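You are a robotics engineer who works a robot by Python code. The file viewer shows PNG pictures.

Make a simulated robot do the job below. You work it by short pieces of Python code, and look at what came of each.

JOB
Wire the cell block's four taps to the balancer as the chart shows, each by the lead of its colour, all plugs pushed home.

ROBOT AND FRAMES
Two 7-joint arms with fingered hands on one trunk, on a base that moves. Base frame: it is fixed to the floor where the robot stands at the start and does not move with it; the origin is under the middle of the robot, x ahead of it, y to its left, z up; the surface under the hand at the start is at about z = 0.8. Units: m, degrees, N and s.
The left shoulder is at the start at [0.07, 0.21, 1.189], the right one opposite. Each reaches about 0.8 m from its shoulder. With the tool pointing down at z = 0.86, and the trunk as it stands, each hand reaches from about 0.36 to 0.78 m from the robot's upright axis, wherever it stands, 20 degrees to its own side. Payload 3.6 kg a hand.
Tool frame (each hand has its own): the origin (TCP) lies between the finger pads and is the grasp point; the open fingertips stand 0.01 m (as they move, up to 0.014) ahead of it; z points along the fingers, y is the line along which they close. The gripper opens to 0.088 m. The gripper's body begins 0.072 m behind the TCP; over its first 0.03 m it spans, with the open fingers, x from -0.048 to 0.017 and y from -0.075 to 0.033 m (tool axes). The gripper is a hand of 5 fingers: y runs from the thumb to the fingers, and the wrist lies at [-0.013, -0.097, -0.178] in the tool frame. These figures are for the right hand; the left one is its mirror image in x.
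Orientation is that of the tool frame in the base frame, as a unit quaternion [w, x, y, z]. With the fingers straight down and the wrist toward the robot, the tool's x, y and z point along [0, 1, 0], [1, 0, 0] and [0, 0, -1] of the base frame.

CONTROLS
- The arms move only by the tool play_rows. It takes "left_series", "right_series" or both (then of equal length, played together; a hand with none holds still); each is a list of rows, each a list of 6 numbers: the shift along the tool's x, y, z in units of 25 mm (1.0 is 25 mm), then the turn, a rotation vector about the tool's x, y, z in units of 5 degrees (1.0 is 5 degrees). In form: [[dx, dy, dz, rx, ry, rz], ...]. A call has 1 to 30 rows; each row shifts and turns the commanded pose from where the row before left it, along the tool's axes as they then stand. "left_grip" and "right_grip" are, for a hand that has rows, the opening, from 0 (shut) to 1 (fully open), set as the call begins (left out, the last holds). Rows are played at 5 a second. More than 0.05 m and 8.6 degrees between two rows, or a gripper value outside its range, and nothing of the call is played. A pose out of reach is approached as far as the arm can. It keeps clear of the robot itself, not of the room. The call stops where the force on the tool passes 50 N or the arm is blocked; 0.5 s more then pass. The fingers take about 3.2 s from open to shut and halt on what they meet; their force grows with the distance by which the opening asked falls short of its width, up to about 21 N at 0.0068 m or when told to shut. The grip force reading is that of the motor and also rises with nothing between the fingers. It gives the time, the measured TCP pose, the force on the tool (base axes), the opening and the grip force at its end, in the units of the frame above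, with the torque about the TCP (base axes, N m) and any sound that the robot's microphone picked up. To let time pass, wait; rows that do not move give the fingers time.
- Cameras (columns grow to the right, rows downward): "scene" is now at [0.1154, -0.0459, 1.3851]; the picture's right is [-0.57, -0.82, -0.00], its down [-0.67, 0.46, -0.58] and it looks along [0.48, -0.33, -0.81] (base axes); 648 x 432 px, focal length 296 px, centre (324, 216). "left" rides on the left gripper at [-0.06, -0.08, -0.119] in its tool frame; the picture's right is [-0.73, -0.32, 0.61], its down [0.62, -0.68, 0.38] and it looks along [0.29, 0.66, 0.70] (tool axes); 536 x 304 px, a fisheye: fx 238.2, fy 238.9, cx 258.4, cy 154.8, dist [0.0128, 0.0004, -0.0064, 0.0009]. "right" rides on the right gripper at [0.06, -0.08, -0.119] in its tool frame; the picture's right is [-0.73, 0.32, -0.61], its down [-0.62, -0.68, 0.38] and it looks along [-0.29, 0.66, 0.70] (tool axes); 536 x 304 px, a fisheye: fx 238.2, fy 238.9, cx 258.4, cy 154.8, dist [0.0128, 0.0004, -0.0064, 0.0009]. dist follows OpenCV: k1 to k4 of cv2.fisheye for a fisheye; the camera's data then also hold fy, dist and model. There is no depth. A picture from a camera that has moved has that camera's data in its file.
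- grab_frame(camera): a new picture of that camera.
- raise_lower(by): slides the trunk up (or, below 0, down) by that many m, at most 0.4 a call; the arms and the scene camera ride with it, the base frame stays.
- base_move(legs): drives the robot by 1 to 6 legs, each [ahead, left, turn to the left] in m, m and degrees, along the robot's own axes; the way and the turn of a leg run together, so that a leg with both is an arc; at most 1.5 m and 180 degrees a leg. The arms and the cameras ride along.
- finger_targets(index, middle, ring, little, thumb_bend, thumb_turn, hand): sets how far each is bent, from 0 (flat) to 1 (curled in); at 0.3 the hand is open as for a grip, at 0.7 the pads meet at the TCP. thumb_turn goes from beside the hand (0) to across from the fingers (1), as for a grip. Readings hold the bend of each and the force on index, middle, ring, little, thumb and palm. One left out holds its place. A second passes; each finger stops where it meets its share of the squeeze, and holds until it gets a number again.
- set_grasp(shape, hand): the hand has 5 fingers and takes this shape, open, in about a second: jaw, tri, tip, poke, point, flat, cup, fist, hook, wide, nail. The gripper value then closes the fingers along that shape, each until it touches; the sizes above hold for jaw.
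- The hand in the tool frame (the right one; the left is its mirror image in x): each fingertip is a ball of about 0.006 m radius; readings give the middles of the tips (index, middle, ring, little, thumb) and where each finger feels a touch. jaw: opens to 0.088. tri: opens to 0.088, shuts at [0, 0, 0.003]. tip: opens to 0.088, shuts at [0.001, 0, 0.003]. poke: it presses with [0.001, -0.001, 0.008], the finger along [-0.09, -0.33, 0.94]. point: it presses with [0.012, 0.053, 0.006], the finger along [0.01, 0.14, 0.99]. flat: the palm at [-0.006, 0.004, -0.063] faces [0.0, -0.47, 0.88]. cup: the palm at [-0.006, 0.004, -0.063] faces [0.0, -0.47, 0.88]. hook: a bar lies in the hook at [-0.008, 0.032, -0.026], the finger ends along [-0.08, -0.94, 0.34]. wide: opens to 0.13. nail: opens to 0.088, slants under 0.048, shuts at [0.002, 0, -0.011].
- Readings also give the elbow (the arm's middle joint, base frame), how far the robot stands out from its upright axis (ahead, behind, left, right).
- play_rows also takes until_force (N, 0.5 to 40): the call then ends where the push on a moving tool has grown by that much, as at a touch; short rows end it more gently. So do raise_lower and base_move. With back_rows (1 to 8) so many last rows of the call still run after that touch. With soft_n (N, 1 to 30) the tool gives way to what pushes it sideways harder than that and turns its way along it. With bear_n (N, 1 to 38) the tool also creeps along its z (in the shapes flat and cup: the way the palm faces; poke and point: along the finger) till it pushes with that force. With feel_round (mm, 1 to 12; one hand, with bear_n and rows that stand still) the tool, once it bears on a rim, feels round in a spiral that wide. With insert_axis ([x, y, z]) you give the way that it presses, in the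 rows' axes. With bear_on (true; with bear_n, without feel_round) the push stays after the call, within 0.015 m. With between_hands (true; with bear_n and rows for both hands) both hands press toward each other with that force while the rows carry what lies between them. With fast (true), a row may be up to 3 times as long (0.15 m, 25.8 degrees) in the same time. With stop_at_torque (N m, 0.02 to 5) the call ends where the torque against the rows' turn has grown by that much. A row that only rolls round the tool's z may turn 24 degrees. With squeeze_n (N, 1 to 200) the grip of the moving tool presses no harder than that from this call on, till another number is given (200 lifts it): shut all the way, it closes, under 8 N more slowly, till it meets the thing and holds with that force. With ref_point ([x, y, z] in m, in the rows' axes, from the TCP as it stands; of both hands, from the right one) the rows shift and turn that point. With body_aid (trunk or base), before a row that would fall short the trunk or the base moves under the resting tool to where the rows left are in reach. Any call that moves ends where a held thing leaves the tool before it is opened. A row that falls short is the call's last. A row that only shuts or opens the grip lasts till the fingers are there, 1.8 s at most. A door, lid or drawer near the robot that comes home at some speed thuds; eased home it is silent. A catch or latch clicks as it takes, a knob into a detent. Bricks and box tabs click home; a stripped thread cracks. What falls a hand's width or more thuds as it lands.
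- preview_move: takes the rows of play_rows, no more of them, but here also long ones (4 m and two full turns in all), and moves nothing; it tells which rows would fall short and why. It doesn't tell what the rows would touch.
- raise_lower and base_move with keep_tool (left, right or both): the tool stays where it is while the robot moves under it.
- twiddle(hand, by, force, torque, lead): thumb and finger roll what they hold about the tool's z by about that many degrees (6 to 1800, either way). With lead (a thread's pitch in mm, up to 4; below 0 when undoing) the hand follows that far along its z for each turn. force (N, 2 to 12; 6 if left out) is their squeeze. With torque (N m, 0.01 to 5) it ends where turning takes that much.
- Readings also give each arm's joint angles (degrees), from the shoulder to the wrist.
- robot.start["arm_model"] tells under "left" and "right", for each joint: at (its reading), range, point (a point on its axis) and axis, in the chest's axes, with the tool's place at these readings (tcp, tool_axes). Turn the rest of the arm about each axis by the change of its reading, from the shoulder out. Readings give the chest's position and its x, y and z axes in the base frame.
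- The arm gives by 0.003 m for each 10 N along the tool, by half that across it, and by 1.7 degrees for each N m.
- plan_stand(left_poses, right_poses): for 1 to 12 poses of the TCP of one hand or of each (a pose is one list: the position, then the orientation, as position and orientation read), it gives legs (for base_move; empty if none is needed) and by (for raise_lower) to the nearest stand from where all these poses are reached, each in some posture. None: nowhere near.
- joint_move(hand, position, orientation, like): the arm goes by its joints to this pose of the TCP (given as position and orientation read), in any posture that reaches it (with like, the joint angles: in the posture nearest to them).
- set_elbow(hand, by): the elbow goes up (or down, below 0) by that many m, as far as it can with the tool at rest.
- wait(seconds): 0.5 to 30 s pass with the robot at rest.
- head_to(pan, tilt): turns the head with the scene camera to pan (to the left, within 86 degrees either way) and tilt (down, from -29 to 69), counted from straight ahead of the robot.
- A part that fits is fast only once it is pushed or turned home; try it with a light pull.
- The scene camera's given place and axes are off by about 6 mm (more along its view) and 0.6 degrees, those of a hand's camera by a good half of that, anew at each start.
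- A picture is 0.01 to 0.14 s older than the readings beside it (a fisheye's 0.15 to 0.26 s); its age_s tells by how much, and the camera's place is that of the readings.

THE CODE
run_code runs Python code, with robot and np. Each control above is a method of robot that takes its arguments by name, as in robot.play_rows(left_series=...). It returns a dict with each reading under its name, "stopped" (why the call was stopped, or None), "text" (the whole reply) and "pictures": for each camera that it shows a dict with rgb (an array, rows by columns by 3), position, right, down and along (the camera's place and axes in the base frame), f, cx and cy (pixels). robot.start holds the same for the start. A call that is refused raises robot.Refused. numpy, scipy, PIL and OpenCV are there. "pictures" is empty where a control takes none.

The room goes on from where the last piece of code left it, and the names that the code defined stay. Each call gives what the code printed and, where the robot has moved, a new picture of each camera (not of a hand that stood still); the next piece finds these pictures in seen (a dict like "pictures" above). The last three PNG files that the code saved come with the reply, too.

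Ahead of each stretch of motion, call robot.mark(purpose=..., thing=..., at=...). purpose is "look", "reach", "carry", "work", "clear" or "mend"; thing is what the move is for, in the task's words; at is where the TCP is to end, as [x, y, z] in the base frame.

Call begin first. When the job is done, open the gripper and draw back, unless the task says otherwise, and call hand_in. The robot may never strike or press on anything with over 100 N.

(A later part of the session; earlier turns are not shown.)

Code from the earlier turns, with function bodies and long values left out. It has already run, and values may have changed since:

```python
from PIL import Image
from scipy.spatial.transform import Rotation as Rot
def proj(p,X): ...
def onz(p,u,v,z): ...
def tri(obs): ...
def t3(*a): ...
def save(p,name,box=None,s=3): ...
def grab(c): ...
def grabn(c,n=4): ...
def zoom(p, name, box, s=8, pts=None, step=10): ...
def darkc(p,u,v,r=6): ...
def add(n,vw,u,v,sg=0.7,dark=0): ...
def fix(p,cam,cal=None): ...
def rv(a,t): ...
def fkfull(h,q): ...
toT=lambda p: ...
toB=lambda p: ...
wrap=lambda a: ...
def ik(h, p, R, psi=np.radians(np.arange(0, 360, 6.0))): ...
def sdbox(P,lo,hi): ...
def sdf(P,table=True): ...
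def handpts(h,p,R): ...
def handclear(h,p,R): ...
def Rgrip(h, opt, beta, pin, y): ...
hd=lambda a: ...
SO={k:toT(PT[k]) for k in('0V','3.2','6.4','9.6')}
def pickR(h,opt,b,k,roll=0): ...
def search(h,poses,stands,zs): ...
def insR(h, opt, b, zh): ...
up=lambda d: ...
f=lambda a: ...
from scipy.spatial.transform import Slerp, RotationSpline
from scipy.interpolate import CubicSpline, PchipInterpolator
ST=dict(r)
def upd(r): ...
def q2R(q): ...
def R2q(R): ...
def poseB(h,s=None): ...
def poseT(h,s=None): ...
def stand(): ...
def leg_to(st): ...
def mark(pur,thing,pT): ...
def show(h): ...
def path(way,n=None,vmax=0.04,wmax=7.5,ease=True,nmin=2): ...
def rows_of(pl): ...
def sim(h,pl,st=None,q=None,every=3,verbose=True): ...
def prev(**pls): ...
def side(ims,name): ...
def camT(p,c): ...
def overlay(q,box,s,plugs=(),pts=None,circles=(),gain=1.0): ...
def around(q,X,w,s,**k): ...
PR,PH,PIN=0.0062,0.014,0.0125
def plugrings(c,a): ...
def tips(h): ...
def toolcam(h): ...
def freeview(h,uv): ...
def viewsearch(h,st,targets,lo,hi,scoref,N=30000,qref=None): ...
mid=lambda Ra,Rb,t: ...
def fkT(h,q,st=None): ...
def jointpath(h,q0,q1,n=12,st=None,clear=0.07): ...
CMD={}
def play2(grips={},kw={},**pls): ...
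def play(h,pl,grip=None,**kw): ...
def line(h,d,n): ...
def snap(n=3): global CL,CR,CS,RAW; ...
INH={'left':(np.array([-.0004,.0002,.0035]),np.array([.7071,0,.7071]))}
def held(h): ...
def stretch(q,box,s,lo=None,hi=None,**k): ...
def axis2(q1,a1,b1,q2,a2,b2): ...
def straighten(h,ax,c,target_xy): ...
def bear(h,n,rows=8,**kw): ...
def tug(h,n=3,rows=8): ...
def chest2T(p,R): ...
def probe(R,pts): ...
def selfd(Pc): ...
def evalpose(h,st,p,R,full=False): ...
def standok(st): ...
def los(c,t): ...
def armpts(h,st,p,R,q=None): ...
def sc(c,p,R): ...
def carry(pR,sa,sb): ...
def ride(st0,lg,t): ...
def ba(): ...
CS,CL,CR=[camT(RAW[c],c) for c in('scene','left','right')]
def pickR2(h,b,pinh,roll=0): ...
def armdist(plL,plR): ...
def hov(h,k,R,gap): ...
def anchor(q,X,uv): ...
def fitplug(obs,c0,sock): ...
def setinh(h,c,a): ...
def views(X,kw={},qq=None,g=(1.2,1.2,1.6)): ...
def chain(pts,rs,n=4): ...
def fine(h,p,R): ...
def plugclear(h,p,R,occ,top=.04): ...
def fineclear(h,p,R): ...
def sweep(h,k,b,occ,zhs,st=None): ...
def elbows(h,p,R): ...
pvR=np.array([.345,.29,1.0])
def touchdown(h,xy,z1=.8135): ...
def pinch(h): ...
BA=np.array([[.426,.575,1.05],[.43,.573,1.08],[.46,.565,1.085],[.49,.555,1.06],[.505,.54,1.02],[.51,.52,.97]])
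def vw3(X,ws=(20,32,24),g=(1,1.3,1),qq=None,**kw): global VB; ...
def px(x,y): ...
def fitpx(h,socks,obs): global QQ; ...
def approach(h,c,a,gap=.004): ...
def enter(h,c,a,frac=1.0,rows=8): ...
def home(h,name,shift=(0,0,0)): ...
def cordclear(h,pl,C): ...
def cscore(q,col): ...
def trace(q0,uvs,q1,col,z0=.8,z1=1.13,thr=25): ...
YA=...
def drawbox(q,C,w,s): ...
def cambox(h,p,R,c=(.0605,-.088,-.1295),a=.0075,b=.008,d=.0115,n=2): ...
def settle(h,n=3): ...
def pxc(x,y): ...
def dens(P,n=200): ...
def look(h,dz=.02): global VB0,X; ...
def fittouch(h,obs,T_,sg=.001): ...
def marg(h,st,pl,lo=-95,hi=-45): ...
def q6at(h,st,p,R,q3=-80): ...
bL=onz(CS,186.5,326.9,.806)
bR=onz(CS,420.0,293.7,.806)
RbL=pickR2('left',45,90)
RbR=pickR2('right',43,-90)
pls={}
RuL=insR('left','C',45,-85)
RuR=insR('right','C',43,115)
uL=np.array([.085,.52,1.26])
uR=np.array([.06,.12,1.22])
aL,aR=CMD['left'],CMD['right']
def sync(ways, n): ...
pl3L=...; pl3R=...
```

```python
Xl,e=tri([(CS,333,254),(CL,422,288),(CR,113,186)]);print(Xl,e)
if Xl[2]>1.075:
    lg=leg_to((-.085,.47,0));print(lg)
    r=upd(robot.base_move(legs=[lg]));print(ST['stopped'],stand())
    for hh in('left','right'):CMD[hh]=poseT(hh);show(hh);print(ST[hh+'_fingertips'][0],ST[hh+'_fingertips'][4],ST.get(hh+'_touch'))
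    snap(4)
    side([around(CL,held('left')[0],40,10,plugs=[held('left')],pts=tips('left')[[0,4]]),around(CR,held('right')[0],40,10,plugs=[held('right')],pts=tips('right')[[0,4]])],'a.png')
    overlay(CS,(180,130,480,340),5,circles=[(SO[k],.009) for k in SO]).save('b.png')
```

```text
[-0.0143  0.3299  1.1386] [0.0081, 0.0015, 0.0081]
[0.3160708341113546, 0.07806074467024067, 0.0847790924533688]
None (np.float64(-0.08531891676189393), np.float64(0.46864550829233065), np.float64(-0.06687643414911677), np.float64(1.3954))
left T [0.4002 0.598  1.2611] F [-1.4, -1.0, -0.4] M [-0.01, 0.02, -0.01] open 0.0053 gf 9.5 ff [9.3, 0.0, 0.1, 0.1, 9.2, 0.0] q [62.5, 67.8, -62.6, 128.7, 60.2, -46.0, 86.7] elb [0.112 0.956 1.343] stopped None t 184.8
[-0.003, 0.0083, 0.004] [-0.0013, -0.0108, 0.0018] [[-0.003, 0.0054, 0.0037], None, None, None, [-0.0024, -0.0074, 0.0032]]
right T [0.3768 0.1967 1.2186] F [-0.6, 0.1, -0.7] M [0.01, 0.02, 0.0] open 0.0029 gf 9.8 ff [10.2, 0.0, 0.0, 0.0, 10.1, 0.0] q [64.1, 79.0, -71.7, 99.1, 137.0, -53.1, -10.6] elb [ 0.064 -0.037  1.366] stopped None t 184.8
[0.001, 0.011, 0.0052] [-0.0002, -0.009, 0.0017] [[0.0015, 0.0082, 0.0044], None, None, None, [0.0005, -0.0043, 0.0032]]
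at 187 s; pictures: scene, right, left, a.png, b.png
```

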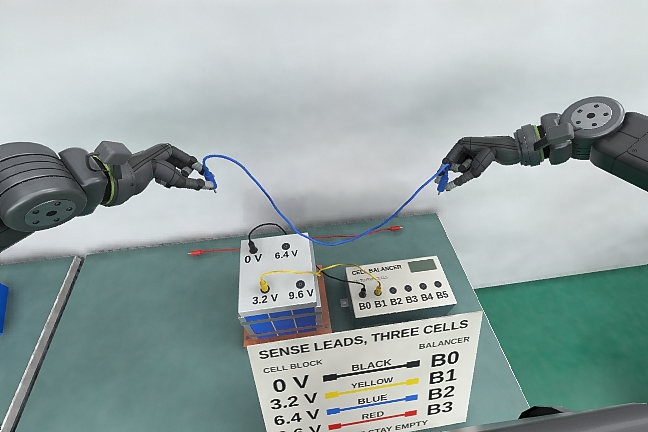

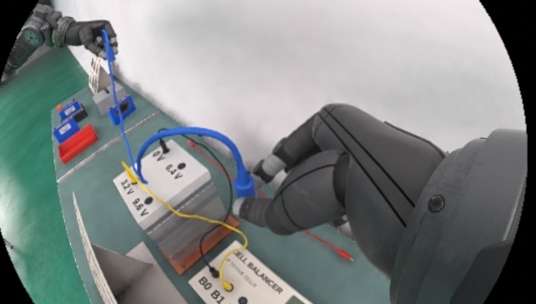

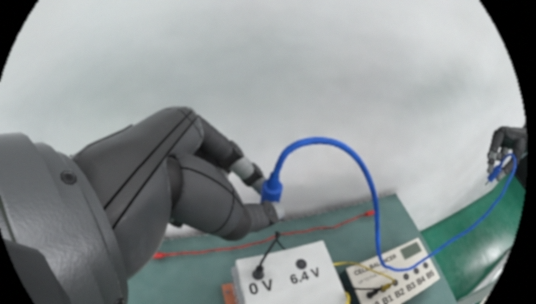

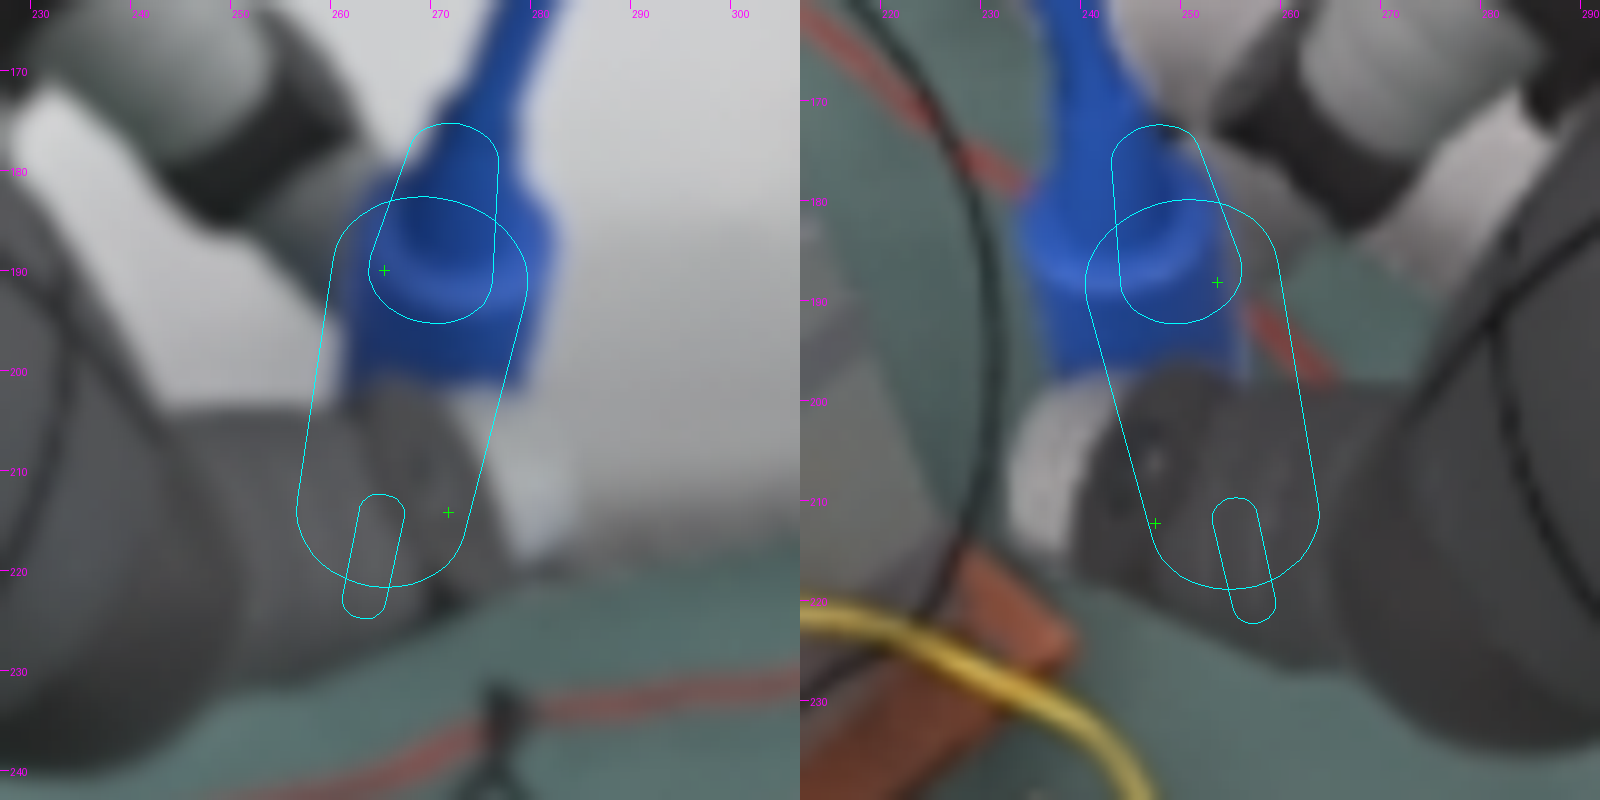

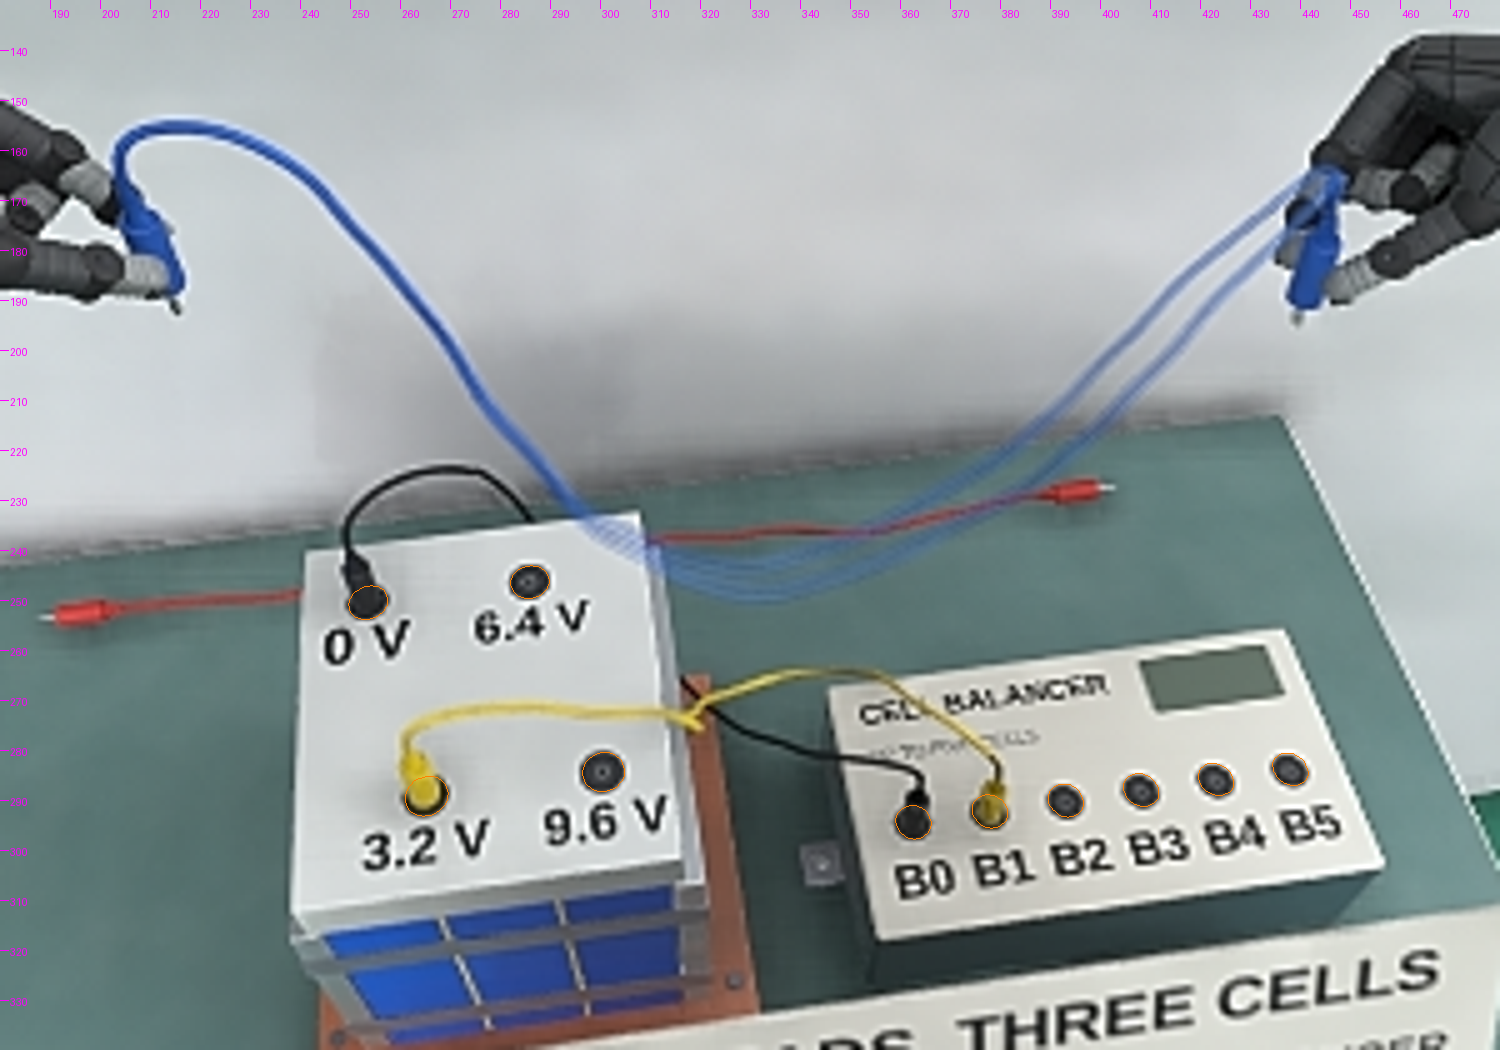

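```python
upd(robot.raise_lower(by=-0.13));print(ST['stopped'],stand())
for hh in('left','right'):CMD[hh]=poseT(hh);show(hh);print(ST[hh+'_fingertips'][0],ST[hh+'_fingertips'][4],ST.get(hh+'_touch'))
INH['left']=(np.array([-.001,-.001,.005]),INH['left'][1]);INH['right']=(np.array([-.001,.0015,.005]),INH['right'][1])
RiL=insR('left','C',45,-62);RiR=insR('right','C',43,130)
tL=hov('left','6.4',RiL,.014)
pl4L,pl4R=sync([[(0,*CMD['left']),(.6,np.array([.42,.515,1.11]),mid(CMD['left'][1],RiL,.85)),(1,tL,RiL)],[(0,*CMD['right']),(.6,np.array([.356,.26,1.04]),mid(CMD['right'][1],RiR,.7)),(1,pvR,RiR)]],11)
sim('left',pl4L);sim('right',pl4R);print(armdist(pl4L,pl4R))
print(cordclear('left',pl4L,np.array(BA)),cordclear('left',pl4L,np.array(YA)),[round(float(plugclear('left',*x,['0V','3.2'])),3) for x in pl4L])
prev(left=pl4L+[(tL-up(.027),RiL)],right=pl4R+[pl4R[-1]])
```

```text
None (np.float64(-0.08379037408119258), np.float64(0.46920547014216896), np.float64(-0.06687643414911677), np.float64(1.2674))
left T [0.4042 0.5967 1.13  ] F [0.4, 0.3, 0.1] M [-0.02, 0.01, 0.01] open 0.0053 gf 9.5 ff [9.2, 0.0, 0.1, 0.0, 9.2, 0.0] q [62.4, 67.7, -62.6, 128.5, 60.1, -45.9, 86.6] elb [0.116 0.954 1.217] stopped None t 189.0
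[-0.003, 0.0083, 0.004] [-0.0019, -0.0107, 0.0031] [[-0.0026, 0.0049, 0.0044], None, None, None, [-0.0032, -0.0068, 0.0029]]
right T [0.3777 0.1991 1.0877] F [0.6, -0.3, -0.3] M [0.01, -0.01, 0.02] open 0.0032 gf 9.8 ff [10.0, 0.0, 0.0, 0.0, 10.0, 0.0] q [63.0, 78.8, -70.5, 98.9, 136.6, -53.2, -10.5] elb [ 0.064 -0.036  1.235] stopped None t 189.0
[0.0024, 0.0108, 0.0048] [0.0023, -0.0091, 0.0021] [[0.0037, 0.008, 0.0051], None, None, None, [0.0021, -0.0048, 0.0038]]
0 [0.404 0.597 1.13 ] [ 59.  66. -58. 128.  60. -48.  86.] elb [0.1  0.97 1.2 ] arm 0.223 self 0.161 hand 0.113 jm 16 dq 4
3 [0.41  0.562 1.128] [ 65.  59. -66. 130.  46. -55. 103.] elb [0.14 0.95 1.2 ] arm 0.193 self 0.153 hand 0.108 jm 14 dq 8
6 [0.419 0.517 1.112] [ 70.  46. -76. 130.  29. -72. 125.] elb [0.2  0.9  1.19] arm 0.145 self 0.136 hand 0.093 jm 9 dq 6
9 [0.424 0.505 1.067] [ 66.  42. -81. 127.  19. -73. 132.] elb [0.2  0.88 1.17] arm 0.103 self 0.129 hand 0.048 jm 8 dq 3
11 [0.425 0.504 1.048] [ 64.  41. -83. 125.  16. -73. 133.] elb [0.2  0.88 1.16] arm 0.088 self 0.128 hand 0.029 jm 8 dq 1
0 [0.378 0.199 1.088] [ 59.  78. -67.  98. 136. -54. -10.] elb [ 0.05 -0.05  1.23] arm 0.165 self 0.168 hand 0.151 jm 27 dq 4
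3 [0.37  0.22  1.074] [ 58.  76. -67. 100. 135. -53. -11.] elb [ 0.06 -0.04  1.23] arm 0.149 self 0.167 hand 0.142 jm 28 dq 1
6 [0.357 0.257 1.043] [ 57.  72. -69. 101. 133. -53. -14.] elb [ 0.08 -0.04  1.21] arm 0.118 self 0.163 hand 0.128 jm 28 dq 2
9 [0.347 0.284 1.01 ] [ 54.  67. -71. 100. 131. -51. -17.] elb [ 0.09 -0.03  1.19] arm 0.089 self 0.159 hand 0.109 jm 30 dq 1
11 [0.345 0.29  1.   ] [ 53.  66. -72. 100. 131. -51. -19.] elb [ 0.09 -0.02  1.19] arm 0.081 self 0.157 hand 0.103 jm 30 dq 0
0.184
[0.048, 0.046, 0.042, 0.041, 0.043, 0.036, 0.031, 0.025, 0.017, 0.012, 0.012, 0.011] [0.095, 0.092, 0.087, 0.082, 0.079, 0.075, 0.07, 0.062, 0.051, 0.037, 0.026, 0.02] [0.074, 0.073, 0.071, 0.07, 0.07, 0.063, 0.057, 0.048, 0.033, 0.02, 0.013, 0.011]
every row is in reach
at 189 s; pictures: scene, right, left
```

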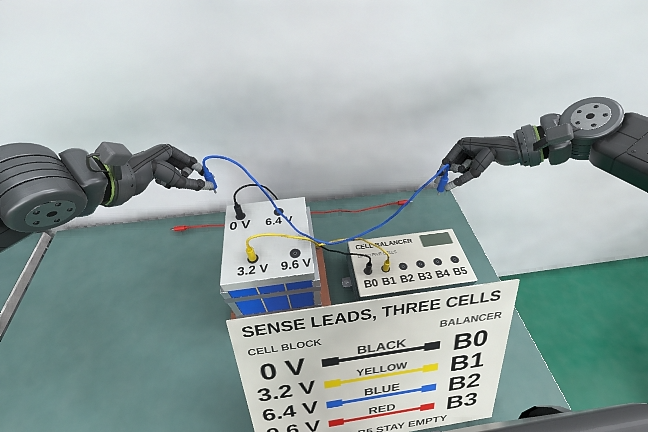

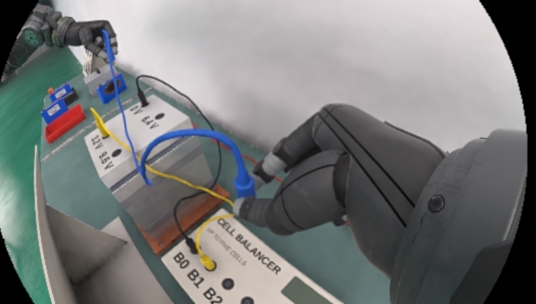

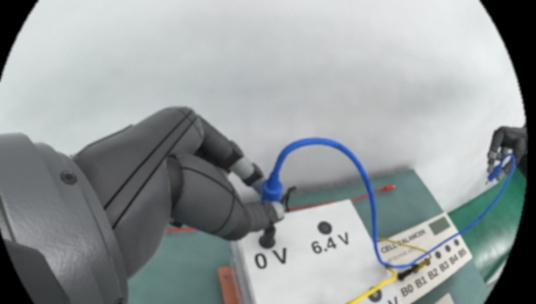

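```python
mark('carry','blue lead plug to 6.4 V',tL)
play2({},left=pl4L,right=pl4R)
h='left';S=SO['6.4'];print(ST['right_fingertips'][0],ST['right_fingertips'][4],ST['left_touch'],ST['right_touch']);look(h,.025)
```

```text
left T [0.4234 0.5046 1.0478] F [-0.6, 0.3, -0.4] M [0.0, 0.0, 0.03] open 0.0054 gf 9.4 ff [9.5, 0.0, 0.0, 0.0, 9.5, 0.0] q [53.2, 40.2, -70.6, 126.6, 14.3, -75.6, 124.2] elb [0.191 0.857 1.124] stopped None t 192.6
right T [0.3466 0.2905 0.9992] F [-0.9, 0.6, -0.6] M [-0.01, -0.03, 0.01] open 0.0032 gf 8.8 ff [10.0, 0.0, 0.0, 0.1, 10.0, 0.0] q [57.2, 66.7, -76.4, 100.4, 132.6, -49.1, -19.1] elb [ 0.109 -0.009  1.191] stopped None t 192.6
[0.0024, 0.0108, 0.0048] [0.0023, -0.0091, 0.0021] [[-0.0004, 0.0062, 0.0037], None, None, None, [-0.0018, -0.0068, 0.0026]] [[0.0037, 0.0079, 0.005], None, None, None, [0.002, -0.0046, 0.0025]]
[-0.0013, 0.0094, 0.0047] [-0.002, -0.011, 0.001]
at 193 s; pictures: scene, right, left, b.png, a.png
```

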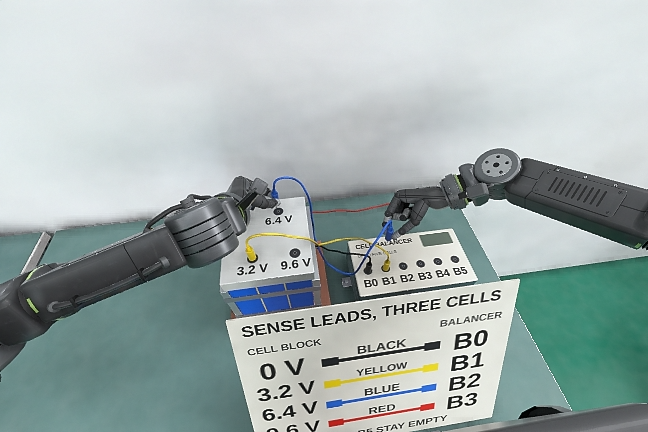

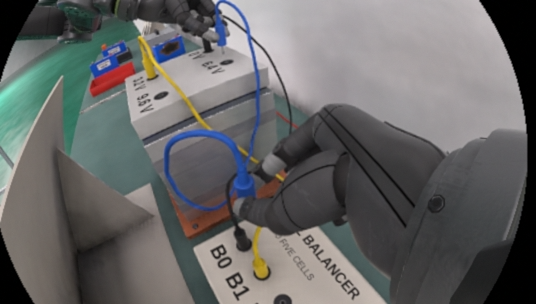

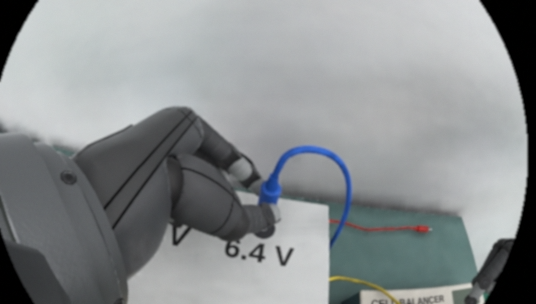

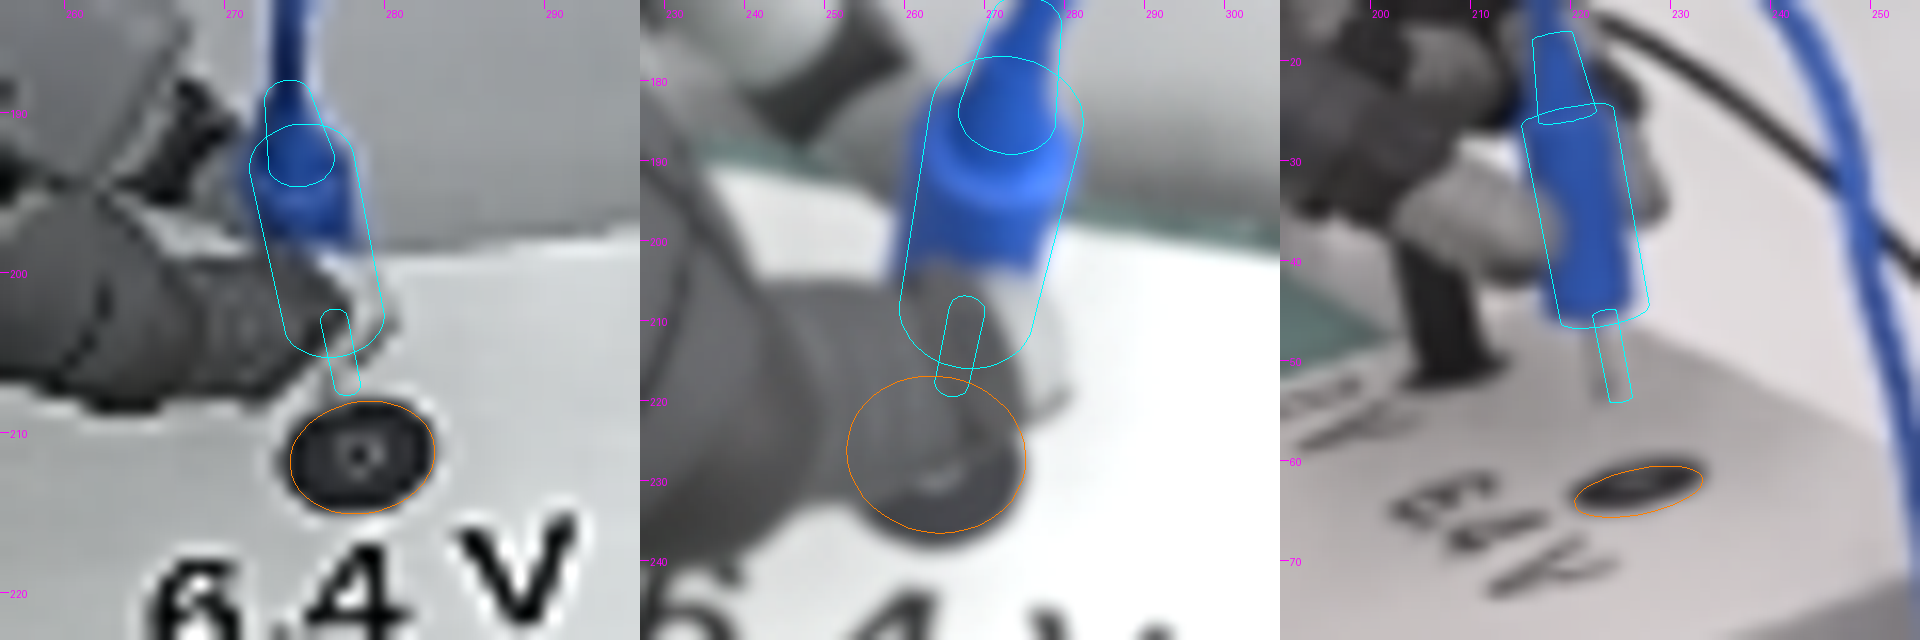

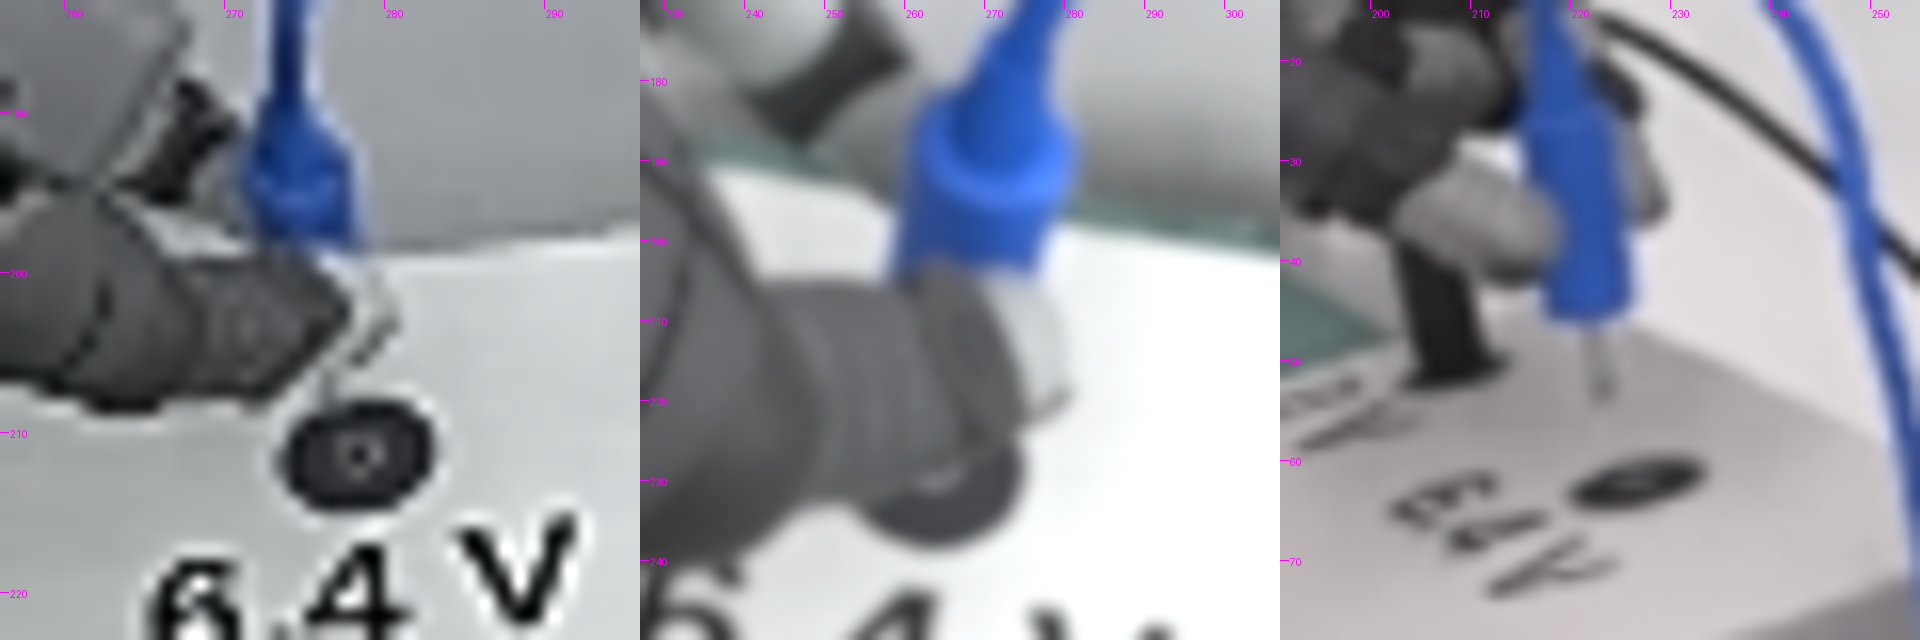

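```python
c,a=fitpx(h,[(358,456),(933,470),(1638,485)],[(-PH,298,170,.3),(PH+PIN,328,402,.4),(-PH,995,150,.6),(None,965,265,.6),(-PH,1565,116,.3),(PH,1590,313,.3),(PH+PIN,1603,402,.3)])
approach(h,c,a)
```

```text
res [-0.5  0.1  0.  -0.1  0.3  0.2  0.  -0.1 -0.2  0.2 -0.3 -0.2  0.3 -0.   0.  -0. ]
centre-sock mm [-0.9  0.9 39.5] axis [-0.04   0.043 -0.998] tilt 3.4 tip-sock mm [-2.   2.  13.1] sd [0.4 0.6]
(array([ 0.0005, -0.0014,  0.0048]), array([ 0.7461, -0.0151,  0.6656]))
left T [0.4253 0.5045 1.0397] F [-0.6, 0.2, -0.1] M [0.01, -0.02, -0.01] open 0.005 gf 9.4 ff [9.5, 0.0, 0.0, 0.1, 9.3, 0.1] q [51.0, 41.4, -71.8, 125.9, 9.2, -70.8, 127.4] elb [0.182 0.86  1.12 ] stopped None t 194.5
[-0.0013, 0.0094, 0.0047] [-0.0002, -0.0118, 0.002]
at 195 s; pictures: scene, left, b.png, a.png
```

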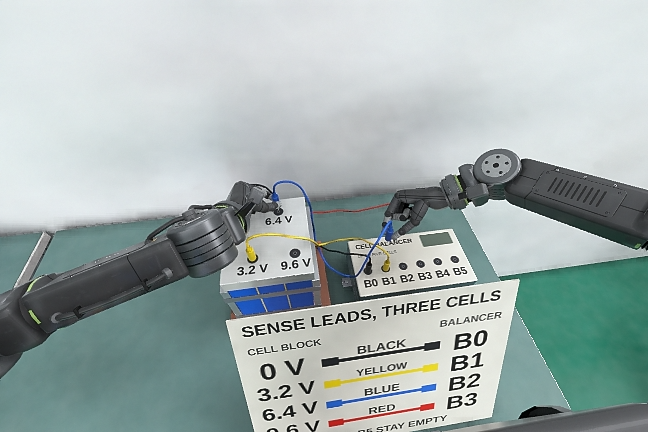

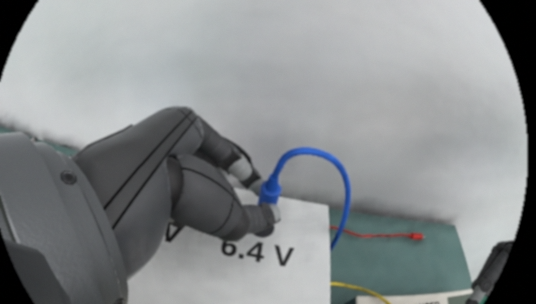

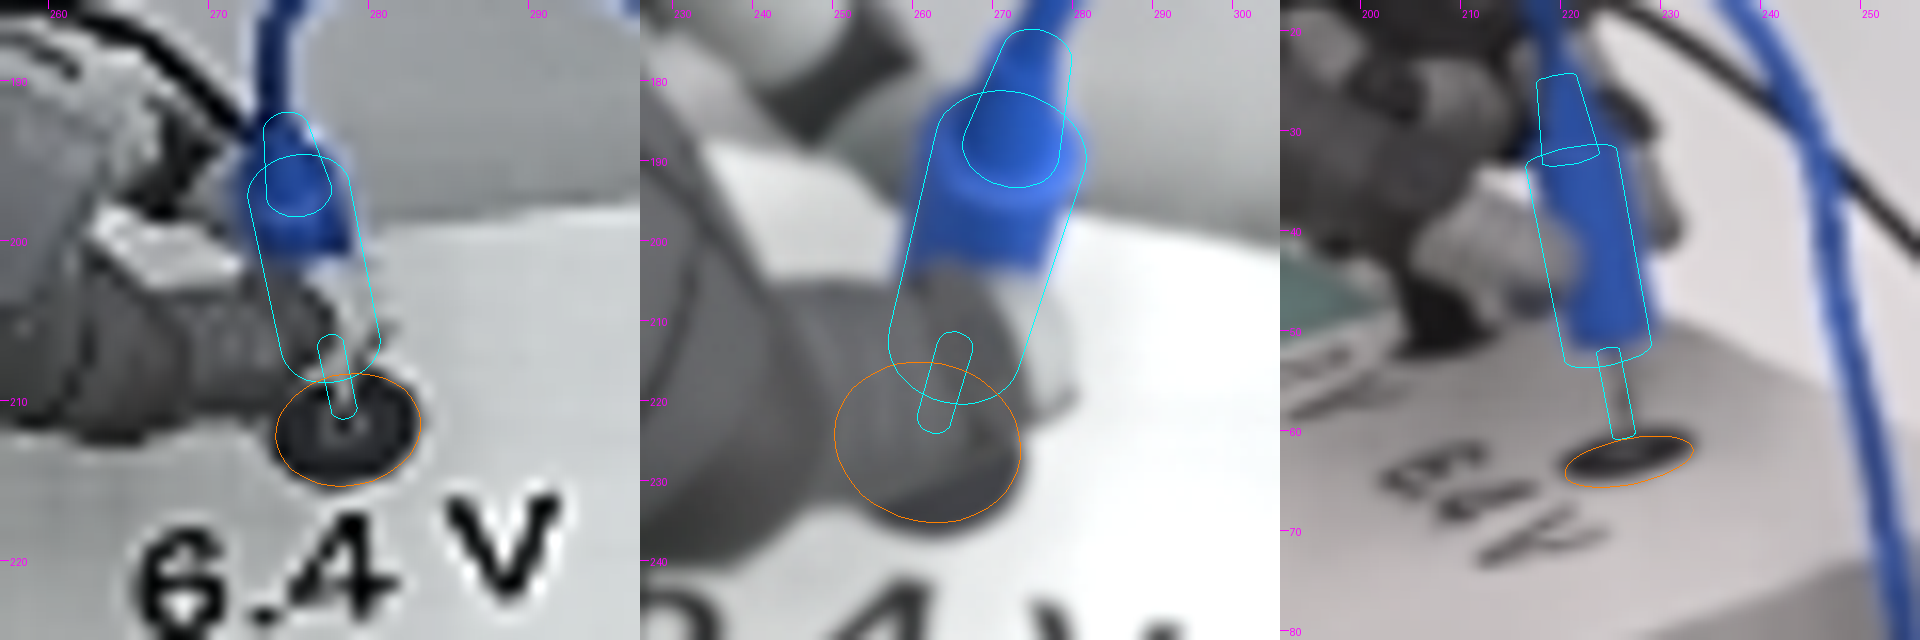

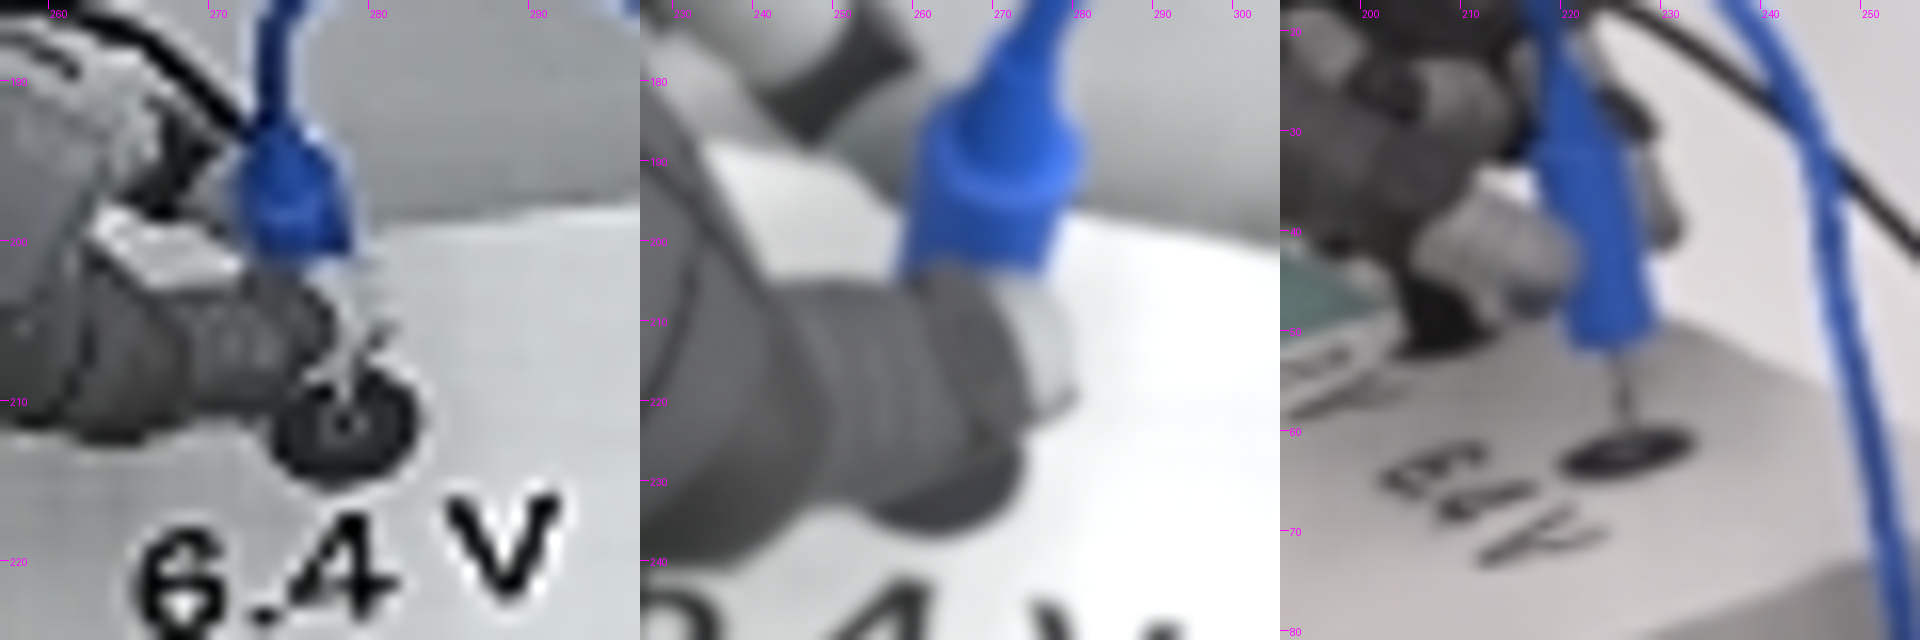

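```python
c,a=fitpx(h,[(344,426),(930,455),(1627,454)],[(-PH,288,185,.3),(None,341,392,.3),(-PH,1003,152,.6),(None,972,265,.6),(-PH,1575,150,.3),(PH,1613,338,.3),(None,1627,415,.3)])
mark('work','blue plug into 6.4 V',CMD[h][0]-up(.008))
enter(h,c,a,.7);print(ST[h+'_touch'])
```

```text
res [-0.4  0.3 -0.5 -0.2 -0.1  0.8  0.1  0.4 -0.2 -0.5  0.2  0.1  0.  -0. ]
centre-sock mm [ 1.2  0.6 30.5] axis [-0.001 -0.027 -1.   ] tilt 1.6 tip-sock mm [ 1.2 -0.1  4. ] sd [0.4 0.6]
(array([ 0.0006, -0.0001,  0.0049]), array([ 0.73  , -0.0288,  0.6828]))
left T [0.4239 0.5045 1.0329] F [0.0, 0.6, 1.4] M [-0.02, -0.02, -0.03] open 0.0059 gf 9.2 ff [9.9, 0.0, 0.0, 0.1, 9.3, 0.0] q [50.4, 41.1, -72.4, 125.7, 8.0, -71.2, 127.1] elb [0.181 0.86  1.114] stopped None t 196.8
pred centre [-0.8  1.8 24.1]
[-0.0013, 0.0094, 0.0047] [-0.0011, -0.0105, 0.0021]
[[-0.0008, 0.0061, 0.0039], None, None, None, [-0.0009, -0.007, 0.0032]]
at 197 s; pictures: scene, left, b.png, a.png
```

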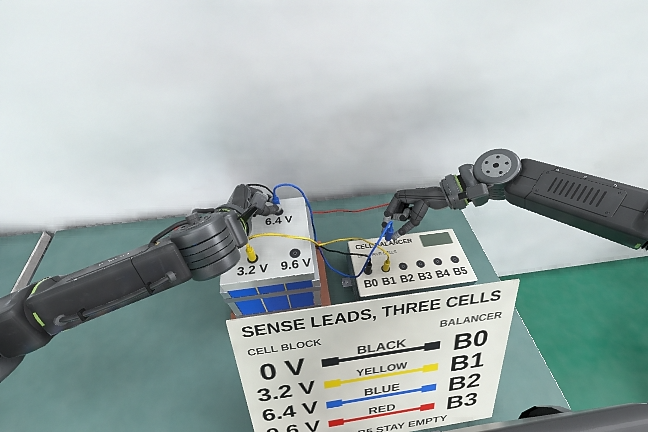

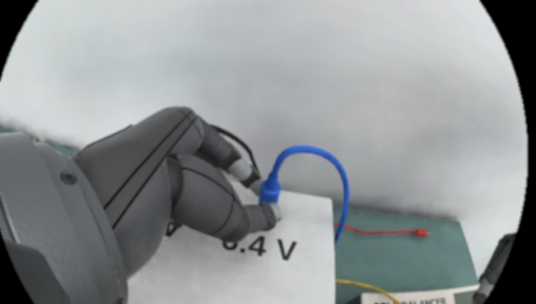

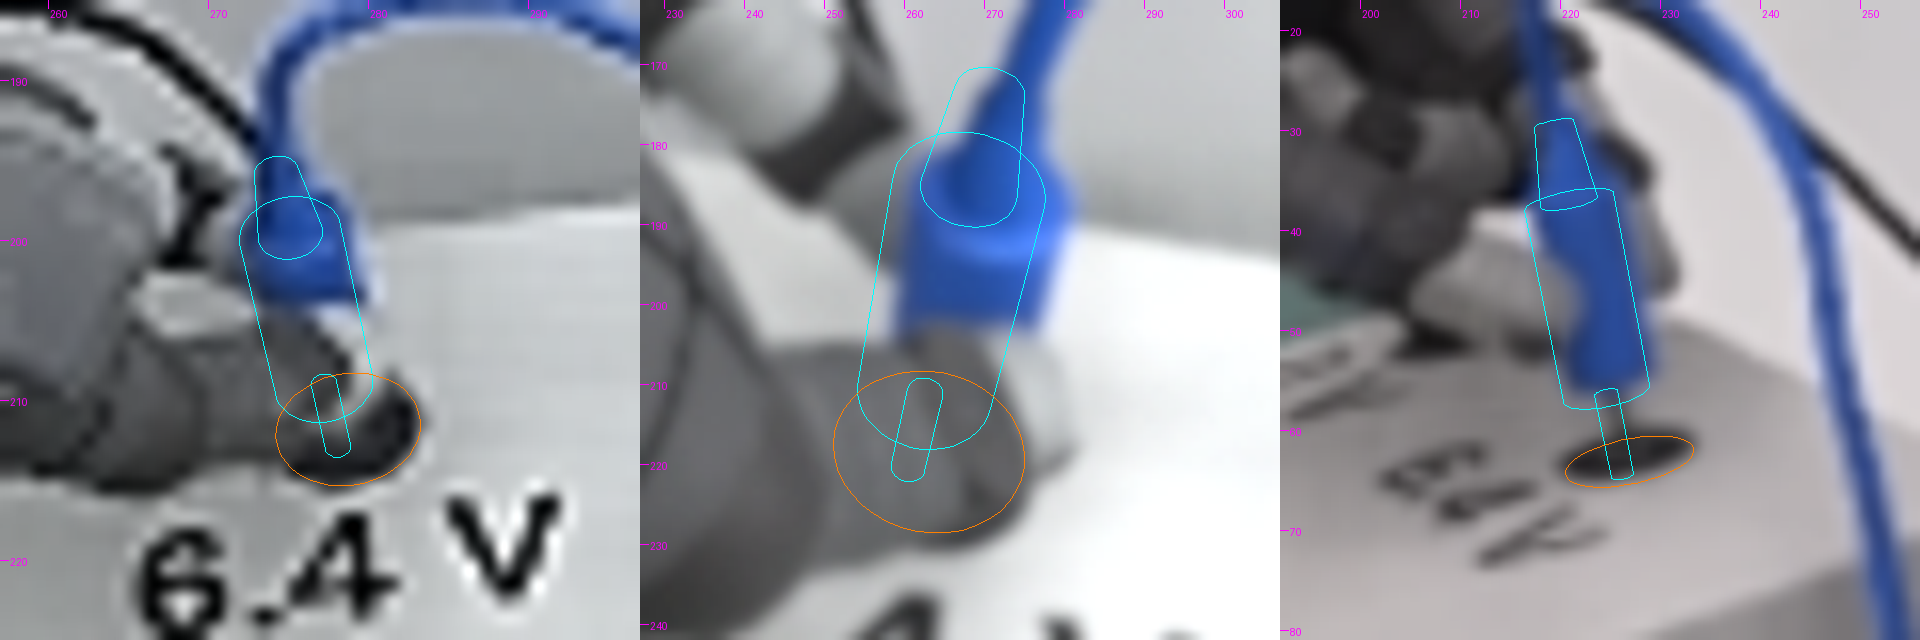

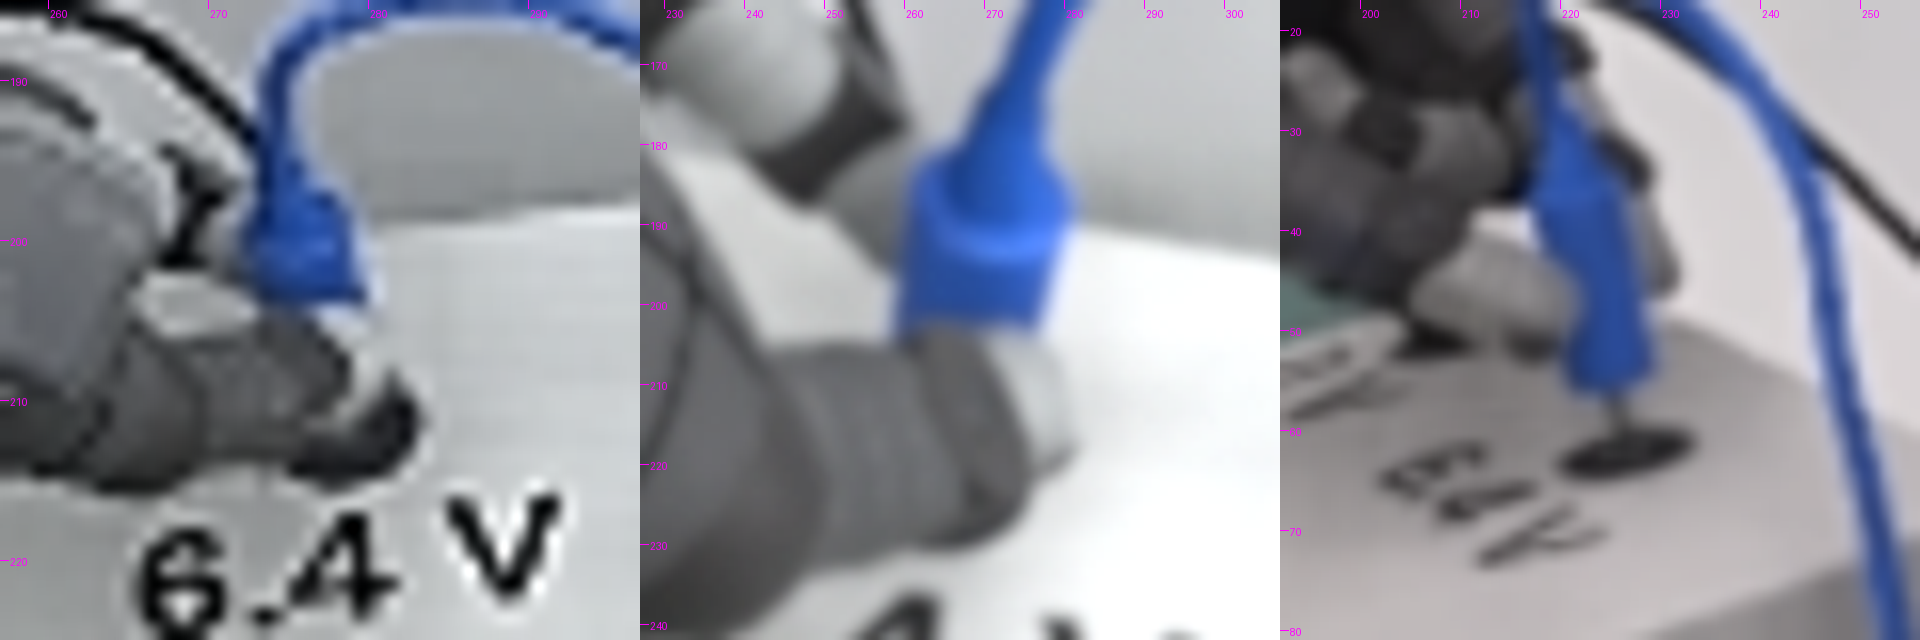

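```python
z0=poseT(h)[0][2]
mark('work','blue plug in 6.4 V',CMD[h][0]-up(.01))
r=bear(h,8,5);print('sank',z0-poseT(h)[0][2],ST.get(h+'_touch'))
look(h)
```

```text
left T [0.4234 0.5039 1.0288] F [-0.2, 0.4, 2.7] M [-0.03, -0.02, 0.02] open 0.0042 gf 20.5 ff [21.2, 0.0, 0.0, 0.0, 21.2, 0.0] q [49.8, 41.0, -72.5, 125.2, 7.3, -70.7, 127.2] elb [0.179 0.859 1.113] stopped None t 198.6
sank 0.0040999999999999925 [[-0.0015, 0.0065, 0.0036], None, None, None, [-0.0011, -0.0059, 0.0039]]
[-0.0008, 0.008, 0.0038] [-0.0003, -0.0102, 0.0021]
at 199 s; pictures: scene, left, b.png, a.png
```

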